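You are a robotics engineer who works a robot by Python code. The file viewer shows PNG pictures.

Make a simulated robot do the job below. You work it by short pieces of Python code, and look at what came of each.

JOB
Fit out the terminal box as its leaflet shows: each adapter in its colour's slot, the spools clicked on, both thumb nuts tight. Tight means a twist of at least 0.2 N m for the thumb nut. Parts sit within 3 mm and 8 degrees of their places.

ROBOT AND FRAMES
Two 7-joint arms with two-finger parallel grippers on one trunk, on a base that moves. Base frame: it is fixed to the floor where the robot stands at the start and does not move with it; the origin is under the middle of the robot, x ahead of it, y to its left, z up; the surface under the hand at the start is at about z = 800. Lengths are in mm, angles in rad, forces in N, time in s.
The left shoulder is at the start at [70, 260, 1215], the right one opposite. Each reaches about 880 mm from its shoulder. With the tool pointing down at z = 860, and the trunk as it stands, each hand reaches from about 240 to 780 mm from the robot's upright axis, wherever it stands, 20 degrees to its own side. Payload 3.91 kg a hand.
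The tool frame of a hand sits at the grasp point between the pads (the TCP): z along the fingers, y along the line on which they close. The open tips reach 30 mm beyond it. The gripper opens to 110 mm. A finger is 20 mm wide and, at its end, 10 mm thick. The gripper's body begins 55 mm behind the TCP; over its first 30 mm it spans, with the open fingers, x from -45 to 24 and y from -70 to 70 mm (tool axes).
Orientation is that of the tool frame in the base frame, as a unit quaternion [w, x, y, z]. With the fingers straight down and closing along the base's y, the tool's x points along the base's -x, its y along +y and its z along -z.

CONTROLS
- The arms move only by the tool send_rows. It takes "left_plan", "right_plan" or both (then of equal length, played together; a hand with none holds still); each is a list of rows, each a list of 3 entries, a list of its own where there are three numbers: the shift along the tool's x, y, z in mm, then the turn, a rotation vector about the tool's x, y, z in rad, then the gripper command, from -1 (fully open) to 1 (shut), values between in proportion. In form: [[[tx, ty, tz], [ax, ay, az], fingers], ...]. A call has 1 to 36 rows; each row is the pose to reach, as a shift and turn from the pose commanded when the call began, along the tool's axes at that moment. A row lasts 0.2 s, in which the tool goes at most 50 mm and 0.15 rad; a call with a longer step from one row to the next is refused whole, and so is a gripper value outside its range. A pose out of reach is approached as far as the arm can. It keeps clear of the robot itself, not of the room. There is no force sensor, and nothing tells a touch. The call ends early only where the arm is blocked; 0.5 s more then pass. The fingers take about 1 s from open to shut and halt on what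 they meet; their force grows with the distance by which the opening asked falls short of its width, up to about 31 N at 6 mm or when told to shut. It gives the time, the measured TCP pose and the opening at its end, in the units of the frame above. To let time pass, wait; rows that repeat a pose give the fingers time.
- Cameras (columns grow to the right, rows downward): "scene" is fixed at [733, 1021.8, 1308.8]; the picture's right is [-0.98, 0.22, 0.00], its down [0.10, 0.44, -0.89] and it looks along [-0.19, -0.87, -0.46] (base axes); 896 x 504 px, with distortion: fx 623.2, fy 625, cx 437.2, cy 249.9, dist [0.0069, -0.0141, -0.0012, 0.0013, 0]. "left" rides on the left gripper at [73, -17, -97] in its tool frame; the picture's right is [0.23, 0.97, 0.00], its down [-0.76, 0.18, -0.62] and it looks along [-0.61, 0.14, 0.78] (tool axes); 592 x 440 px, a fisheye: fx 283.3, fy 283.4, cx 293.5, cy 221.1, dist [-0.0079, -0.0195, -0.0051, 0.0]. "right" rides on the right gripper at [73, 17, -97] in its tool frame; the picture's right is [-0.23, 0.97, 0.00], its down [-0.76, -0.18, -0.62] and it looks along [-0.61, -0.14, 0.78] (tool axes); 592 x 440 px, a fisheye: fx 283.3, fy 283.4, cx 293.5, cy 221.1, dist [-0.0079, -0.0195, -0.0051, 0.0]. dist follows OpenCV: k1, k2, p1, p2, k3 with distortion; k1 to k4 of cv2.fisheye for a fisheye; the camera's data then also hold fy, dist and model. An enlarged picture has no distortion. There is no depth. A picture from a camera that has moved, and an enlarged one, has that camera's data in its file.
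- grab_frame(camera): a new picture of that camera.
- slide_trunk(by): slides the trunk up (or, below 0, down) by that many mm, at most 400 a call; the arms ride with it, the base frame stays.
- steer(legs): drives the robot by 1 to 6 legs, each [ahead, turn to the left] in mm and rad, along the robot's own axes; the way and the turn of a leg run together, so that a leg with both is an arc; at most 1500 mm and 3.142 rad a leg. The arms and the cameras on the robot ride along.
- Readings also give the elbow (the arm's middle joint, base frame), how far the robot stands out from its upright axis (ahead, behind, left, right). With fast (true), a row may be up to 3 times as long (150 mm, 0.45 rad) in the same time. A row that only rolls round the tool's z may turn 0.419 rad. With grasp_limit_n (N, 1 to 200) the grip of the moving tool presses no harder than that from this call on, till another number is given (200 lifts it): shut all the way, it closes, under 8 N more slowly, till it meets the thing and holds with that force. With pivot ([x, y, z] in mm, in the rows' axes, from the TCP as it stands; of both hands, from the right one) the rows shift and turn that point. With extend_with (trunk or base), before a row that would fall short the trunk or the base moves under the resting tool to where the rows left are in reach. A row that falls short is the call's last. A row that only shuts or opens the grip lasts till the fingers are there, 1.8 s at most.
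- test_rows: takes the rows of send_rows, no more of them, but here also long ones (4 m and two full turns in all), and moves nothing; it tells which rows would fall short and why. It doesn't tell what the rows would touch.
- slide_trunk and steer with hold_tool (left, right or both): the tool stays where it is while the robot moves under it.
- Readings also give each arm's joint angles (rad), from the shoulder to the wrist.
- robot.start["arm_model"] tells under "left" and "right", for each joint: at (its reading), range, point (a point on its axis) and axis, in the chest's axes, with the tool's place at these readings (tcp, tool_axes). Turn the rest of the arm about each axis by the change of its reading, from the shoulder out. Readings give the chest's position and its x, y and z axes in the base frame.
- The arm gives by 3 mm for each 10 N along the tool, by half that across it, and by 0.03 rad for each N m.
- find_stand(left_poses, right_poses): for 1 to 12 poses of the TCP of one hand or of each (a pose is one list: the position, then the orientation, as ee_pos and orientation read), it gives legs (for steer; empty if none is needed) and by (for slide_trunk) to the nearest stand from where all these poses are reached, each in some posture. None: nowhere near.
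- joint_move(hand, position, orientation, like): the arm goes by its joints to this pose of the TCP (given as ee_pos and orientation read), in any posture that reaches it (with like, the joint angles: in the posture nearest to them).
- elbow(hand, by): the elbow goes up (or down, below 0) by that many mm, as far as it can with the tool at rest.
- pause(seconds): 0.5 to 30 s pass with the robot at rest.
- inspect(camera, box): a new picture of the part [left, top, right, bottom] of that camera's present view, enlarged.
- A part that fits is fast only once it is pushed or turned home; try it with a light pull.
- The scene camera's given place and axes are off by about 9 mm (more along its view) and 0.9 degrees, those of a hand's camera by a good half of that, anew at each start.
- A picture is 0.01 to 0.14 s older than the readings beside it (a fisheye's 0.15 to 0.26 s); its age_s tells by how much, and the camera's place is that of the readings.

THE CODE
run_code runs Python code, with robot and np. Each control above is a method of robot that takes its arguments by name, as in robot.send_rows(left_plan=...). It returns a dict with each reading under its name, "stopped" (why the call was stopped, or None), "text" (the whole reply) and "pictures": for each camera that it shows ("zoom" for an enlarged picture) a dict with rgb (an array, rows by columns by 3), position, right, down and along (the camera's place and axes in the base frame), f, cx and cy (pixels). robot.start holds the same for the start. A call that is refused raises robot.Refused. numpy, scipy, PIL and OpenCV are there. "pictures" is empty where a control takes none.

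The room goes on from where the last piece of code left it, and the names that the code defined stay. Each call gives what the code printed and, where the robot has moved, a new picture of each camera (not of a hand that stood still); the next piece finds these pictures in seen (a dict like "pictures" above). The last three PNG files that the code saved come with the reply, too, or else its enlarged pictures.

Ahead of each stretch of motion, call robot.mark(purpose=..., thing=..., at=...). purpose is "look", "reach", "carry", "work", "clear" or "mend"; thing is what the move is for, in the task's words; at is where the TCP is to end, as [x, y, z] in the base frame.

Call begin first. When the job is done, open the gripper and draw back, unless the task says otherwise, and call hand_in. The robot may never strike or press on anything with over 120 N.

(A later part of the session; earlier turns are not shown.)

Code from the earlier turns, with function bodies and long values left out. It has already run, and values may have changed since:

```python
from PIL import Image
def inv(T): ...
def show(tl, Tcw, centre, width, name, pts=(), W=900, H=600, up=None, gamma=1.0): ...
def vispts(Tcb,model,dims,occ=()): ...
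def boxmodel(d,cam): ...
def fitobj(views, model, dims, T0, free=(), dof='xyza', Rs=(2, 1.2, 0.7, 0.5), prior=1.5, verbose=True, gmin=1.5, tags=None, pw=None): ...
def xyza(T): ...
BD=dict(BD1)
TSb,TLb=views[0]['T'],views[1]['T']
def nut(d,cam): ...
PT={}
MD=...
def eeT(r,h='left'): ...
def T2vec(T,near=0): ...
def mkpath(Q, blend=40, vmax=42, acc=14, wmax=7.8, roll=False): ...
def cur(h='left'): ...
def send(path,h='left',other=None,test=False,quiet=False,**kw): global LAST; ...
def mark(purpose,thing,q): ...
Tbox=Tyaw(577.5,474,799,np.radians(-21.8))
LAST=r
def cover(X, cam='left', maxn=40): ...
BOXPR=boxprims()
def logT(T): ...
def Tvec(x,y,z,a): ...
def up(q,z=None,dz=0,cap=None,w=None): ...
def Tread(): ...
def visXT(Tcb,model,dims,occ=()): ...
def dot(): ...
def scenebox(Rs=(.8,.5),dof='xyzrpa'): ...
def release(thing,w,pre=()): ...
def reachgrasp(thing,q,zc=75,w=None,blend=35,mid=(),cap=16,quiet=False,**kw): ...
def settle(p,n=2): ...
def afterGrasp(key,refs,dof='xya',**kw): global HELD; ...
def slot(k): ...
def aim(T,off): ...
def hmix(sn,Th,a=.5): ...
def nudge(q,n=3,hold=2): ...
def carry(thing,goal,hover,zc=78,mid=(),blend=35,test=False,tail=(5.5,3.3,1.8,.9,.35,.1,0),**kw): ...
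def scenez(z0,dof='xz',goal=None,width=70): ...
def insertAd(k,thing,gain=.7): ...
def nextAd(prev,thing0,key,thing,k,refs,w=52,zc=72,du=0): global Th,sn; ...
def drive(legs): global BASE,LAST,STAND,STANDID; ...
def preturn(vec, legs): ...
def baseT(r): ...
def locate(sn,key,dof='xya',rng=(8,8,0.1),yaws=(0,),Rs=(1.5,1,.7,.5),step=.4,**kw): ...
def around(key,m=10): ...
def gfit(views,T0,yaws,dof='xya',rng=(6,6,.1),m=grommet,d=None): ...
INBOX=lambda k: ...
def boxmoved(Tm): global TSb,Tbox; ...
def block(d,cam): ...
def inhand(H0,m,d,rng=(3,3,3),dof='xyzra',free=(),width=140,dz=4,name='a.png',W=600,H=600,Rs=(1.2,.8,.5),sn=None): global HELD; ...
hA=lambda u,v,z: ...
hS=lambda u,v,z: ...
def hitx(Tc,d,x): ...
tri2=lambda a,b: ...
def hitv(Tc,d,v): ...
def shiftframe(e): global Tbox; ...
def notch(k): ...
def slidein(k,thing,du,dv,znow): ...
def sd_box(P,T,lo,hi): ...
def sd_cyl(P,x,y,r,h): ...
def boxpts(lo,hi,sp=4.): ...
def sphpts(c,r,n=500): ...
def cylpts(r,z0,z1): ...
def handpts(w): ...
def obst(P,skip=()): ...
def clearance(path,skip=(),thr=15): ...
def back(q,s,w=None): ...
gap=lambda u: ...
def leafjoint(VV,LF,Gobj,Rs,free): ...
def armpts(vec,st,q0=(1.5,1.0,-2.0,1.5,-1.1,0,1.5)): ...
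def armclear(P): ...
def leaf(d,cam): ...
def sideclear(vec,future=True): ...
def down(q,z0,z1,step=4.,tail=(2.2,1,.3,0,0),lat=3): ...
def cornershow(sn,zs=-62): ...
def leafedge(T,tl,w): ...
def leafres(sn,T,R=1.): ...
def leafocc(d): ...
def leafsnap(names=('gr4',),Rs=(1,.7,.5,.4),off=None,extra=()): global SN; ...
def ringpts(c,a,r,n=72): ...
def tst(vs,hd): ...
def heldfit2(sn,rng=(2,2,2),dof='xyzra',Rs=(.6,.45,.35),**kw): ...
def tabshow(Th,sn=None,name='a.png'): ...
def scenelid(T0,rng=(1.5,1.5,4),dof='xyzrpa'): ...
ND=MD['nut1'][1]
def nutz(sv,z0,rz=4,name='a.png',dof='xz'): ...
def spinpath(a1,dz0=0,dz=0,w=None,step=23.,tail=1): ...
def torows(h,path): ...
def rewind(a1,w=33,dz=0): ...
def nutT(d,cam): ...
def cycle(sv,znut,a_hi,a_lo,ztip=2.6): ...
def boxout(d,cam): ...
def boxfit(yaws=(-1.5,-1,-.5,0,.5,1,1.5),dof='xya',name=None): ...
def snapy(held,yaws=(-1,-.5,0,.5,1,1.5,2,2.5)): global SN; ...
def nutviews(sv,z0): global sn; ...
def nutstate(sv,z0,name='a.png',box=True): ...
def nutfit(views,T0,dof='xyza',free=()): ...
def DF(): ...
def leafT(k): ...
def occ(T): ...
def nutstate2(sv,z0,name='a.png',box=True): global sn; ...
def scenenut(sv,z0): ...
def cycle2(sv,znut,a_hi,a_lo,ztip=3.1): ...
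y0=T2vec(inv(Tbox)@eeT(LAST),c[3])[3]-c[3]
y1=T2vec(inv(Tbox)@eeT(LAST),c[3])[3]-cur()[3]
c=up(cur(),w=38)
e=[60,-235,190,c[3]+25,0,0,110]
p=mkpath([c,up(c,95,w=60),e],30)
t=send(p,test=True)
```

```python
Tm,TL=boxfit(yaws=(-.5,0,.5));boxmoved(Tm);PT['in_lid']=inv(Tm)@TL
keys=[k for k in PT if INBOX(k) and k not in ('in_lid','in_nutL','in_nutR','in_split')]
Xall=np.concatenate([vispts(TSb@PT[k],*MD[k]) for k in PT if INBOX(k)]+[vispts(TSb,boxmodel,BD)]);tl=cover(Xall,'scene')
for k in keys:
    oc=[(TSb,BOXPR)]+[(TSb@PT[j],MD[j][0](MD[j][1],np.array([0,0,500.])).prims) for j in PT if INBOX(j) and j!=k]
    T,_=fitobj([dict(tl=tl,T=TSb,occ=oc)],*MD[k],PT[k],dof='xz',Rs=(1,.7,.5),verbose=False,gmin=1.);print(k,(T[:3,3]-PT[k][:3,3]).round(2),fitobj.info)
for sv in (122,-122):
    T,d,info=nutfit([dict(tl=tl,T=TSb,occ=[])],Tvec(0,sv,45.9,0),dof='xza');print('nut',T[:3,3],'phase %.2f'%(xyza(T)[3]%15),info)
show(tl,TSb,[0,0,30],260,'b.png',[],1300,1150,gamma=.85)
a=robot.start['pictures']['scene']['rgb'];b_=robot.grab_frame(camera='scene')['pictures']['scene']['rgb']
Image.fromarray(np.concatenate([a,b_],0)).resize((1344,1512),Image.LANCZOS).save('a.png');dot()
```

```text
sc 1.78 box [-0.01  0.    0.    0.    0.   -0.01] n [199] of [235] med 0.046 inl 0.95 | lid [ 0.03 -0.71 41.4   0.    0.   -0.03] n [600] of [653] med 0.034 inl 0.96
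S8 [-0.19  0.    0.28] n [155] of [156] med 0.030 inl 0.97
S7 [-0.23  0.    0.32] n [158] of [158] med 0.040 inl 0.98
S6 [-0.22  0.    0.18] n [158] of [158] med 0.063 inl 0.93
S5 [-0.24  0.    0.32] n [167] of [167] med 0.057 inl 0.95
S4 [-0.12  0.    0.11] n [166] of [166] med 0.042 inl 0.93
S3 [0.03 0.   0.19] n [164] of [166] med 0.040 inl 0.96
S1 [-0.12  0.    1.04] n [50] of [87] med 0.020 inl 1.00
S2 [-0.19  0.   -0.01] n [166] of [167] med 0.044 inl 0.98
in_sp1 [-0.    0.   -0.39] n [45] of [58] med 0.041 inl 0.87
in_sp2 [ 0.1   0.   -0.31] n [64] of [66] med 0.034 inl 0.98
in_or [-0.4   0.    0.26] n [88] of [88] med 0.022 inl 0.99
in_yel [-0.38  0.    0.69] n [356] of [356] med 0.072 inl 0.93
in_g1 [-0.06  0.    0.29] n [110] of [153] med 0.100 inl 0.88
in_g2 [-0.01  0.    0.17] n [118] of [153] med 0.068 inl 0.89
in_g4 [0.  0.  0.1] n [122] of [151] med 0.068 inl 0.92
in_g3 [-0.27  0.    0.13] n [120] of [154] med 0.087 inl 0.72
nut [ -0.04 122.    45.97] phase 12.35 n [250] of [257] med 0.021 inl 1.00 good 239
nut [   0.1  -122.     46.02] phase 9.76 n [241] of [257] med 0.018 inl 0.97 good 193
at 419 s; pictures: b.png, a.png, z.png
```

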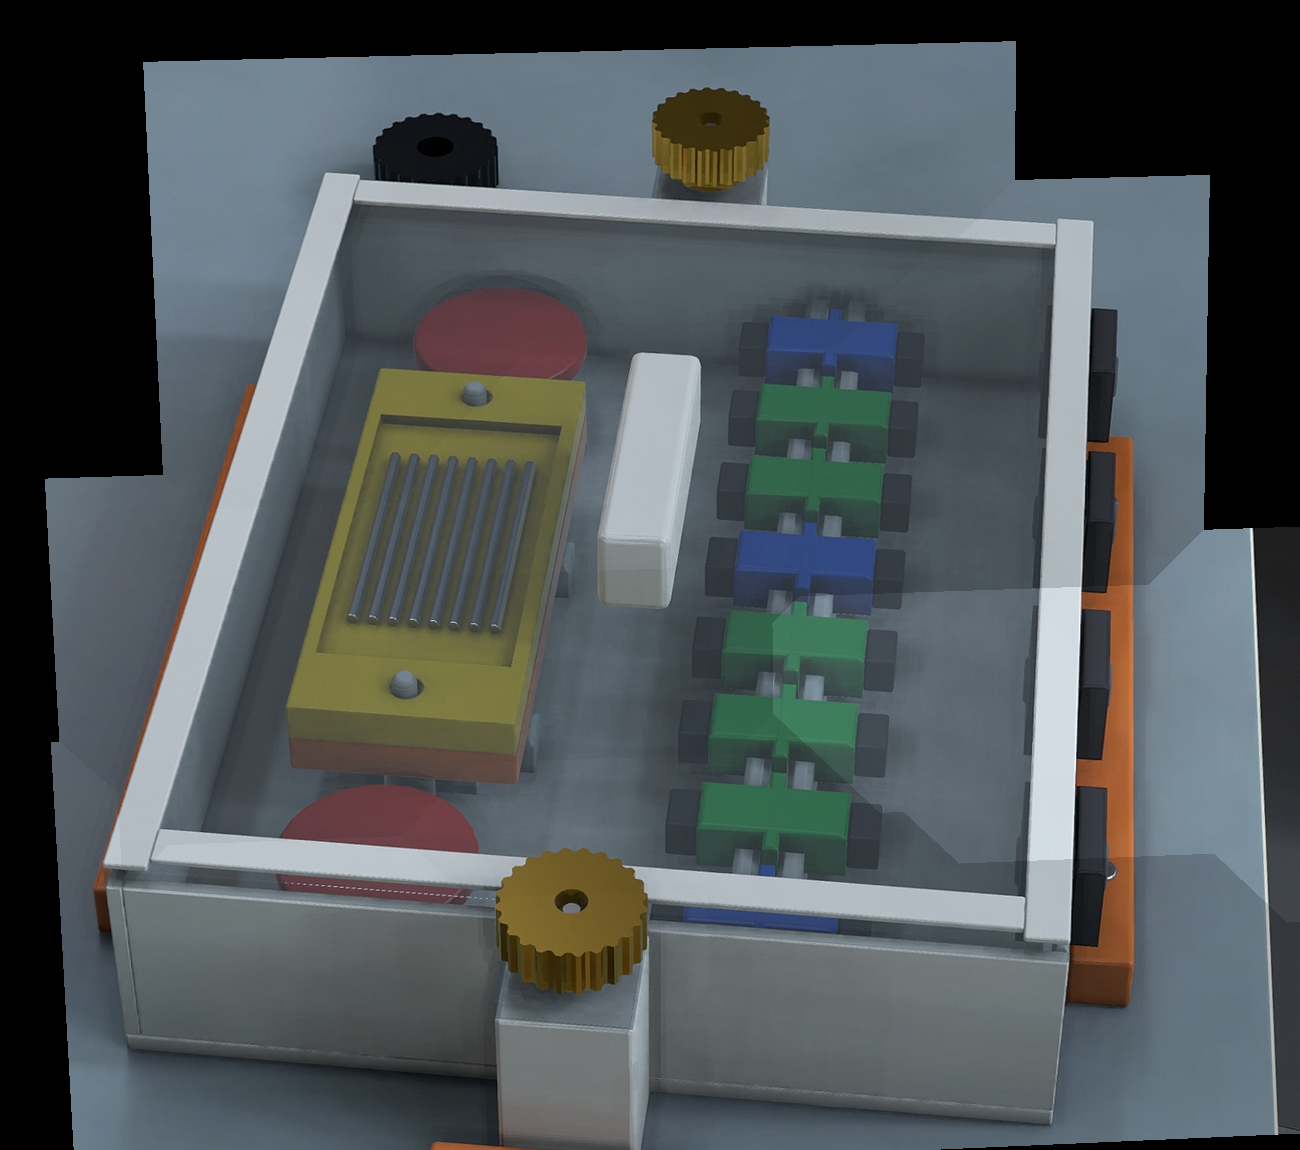

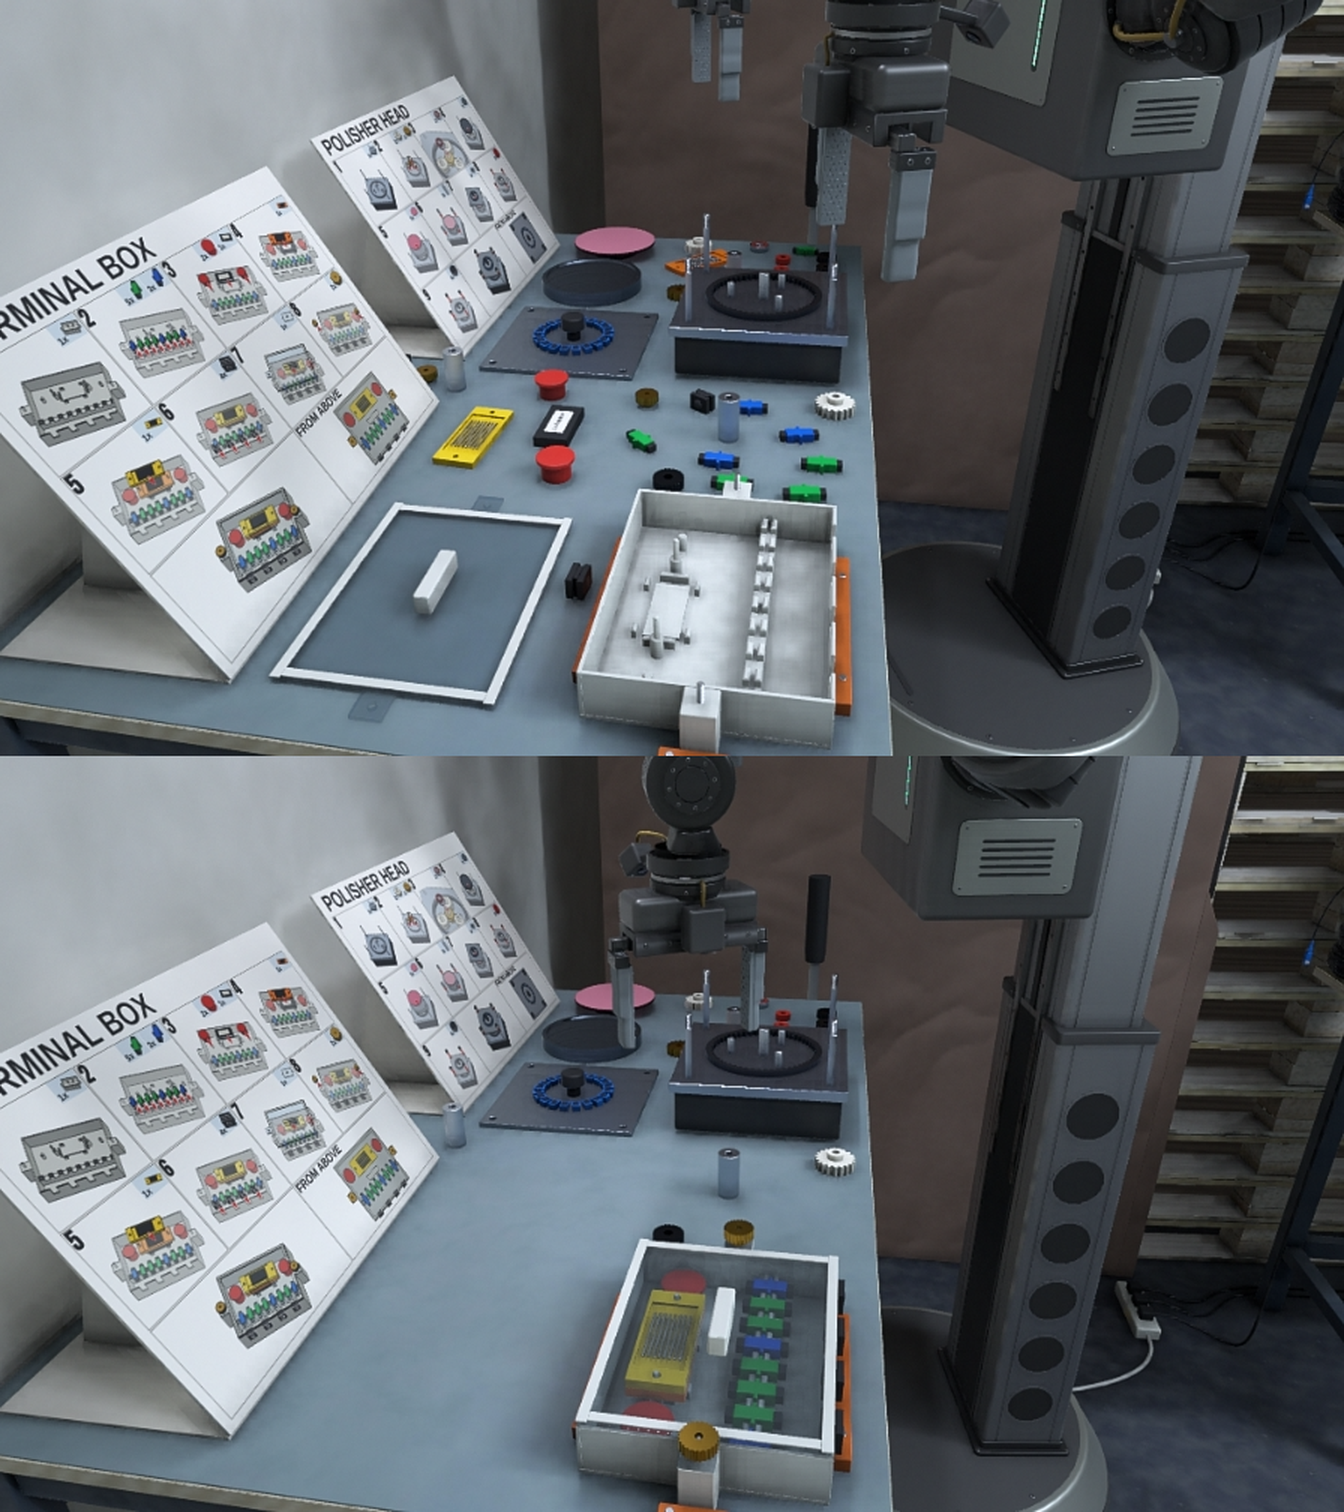

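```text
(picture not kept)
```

Request:
hand_in()

```text
Handed in.
```

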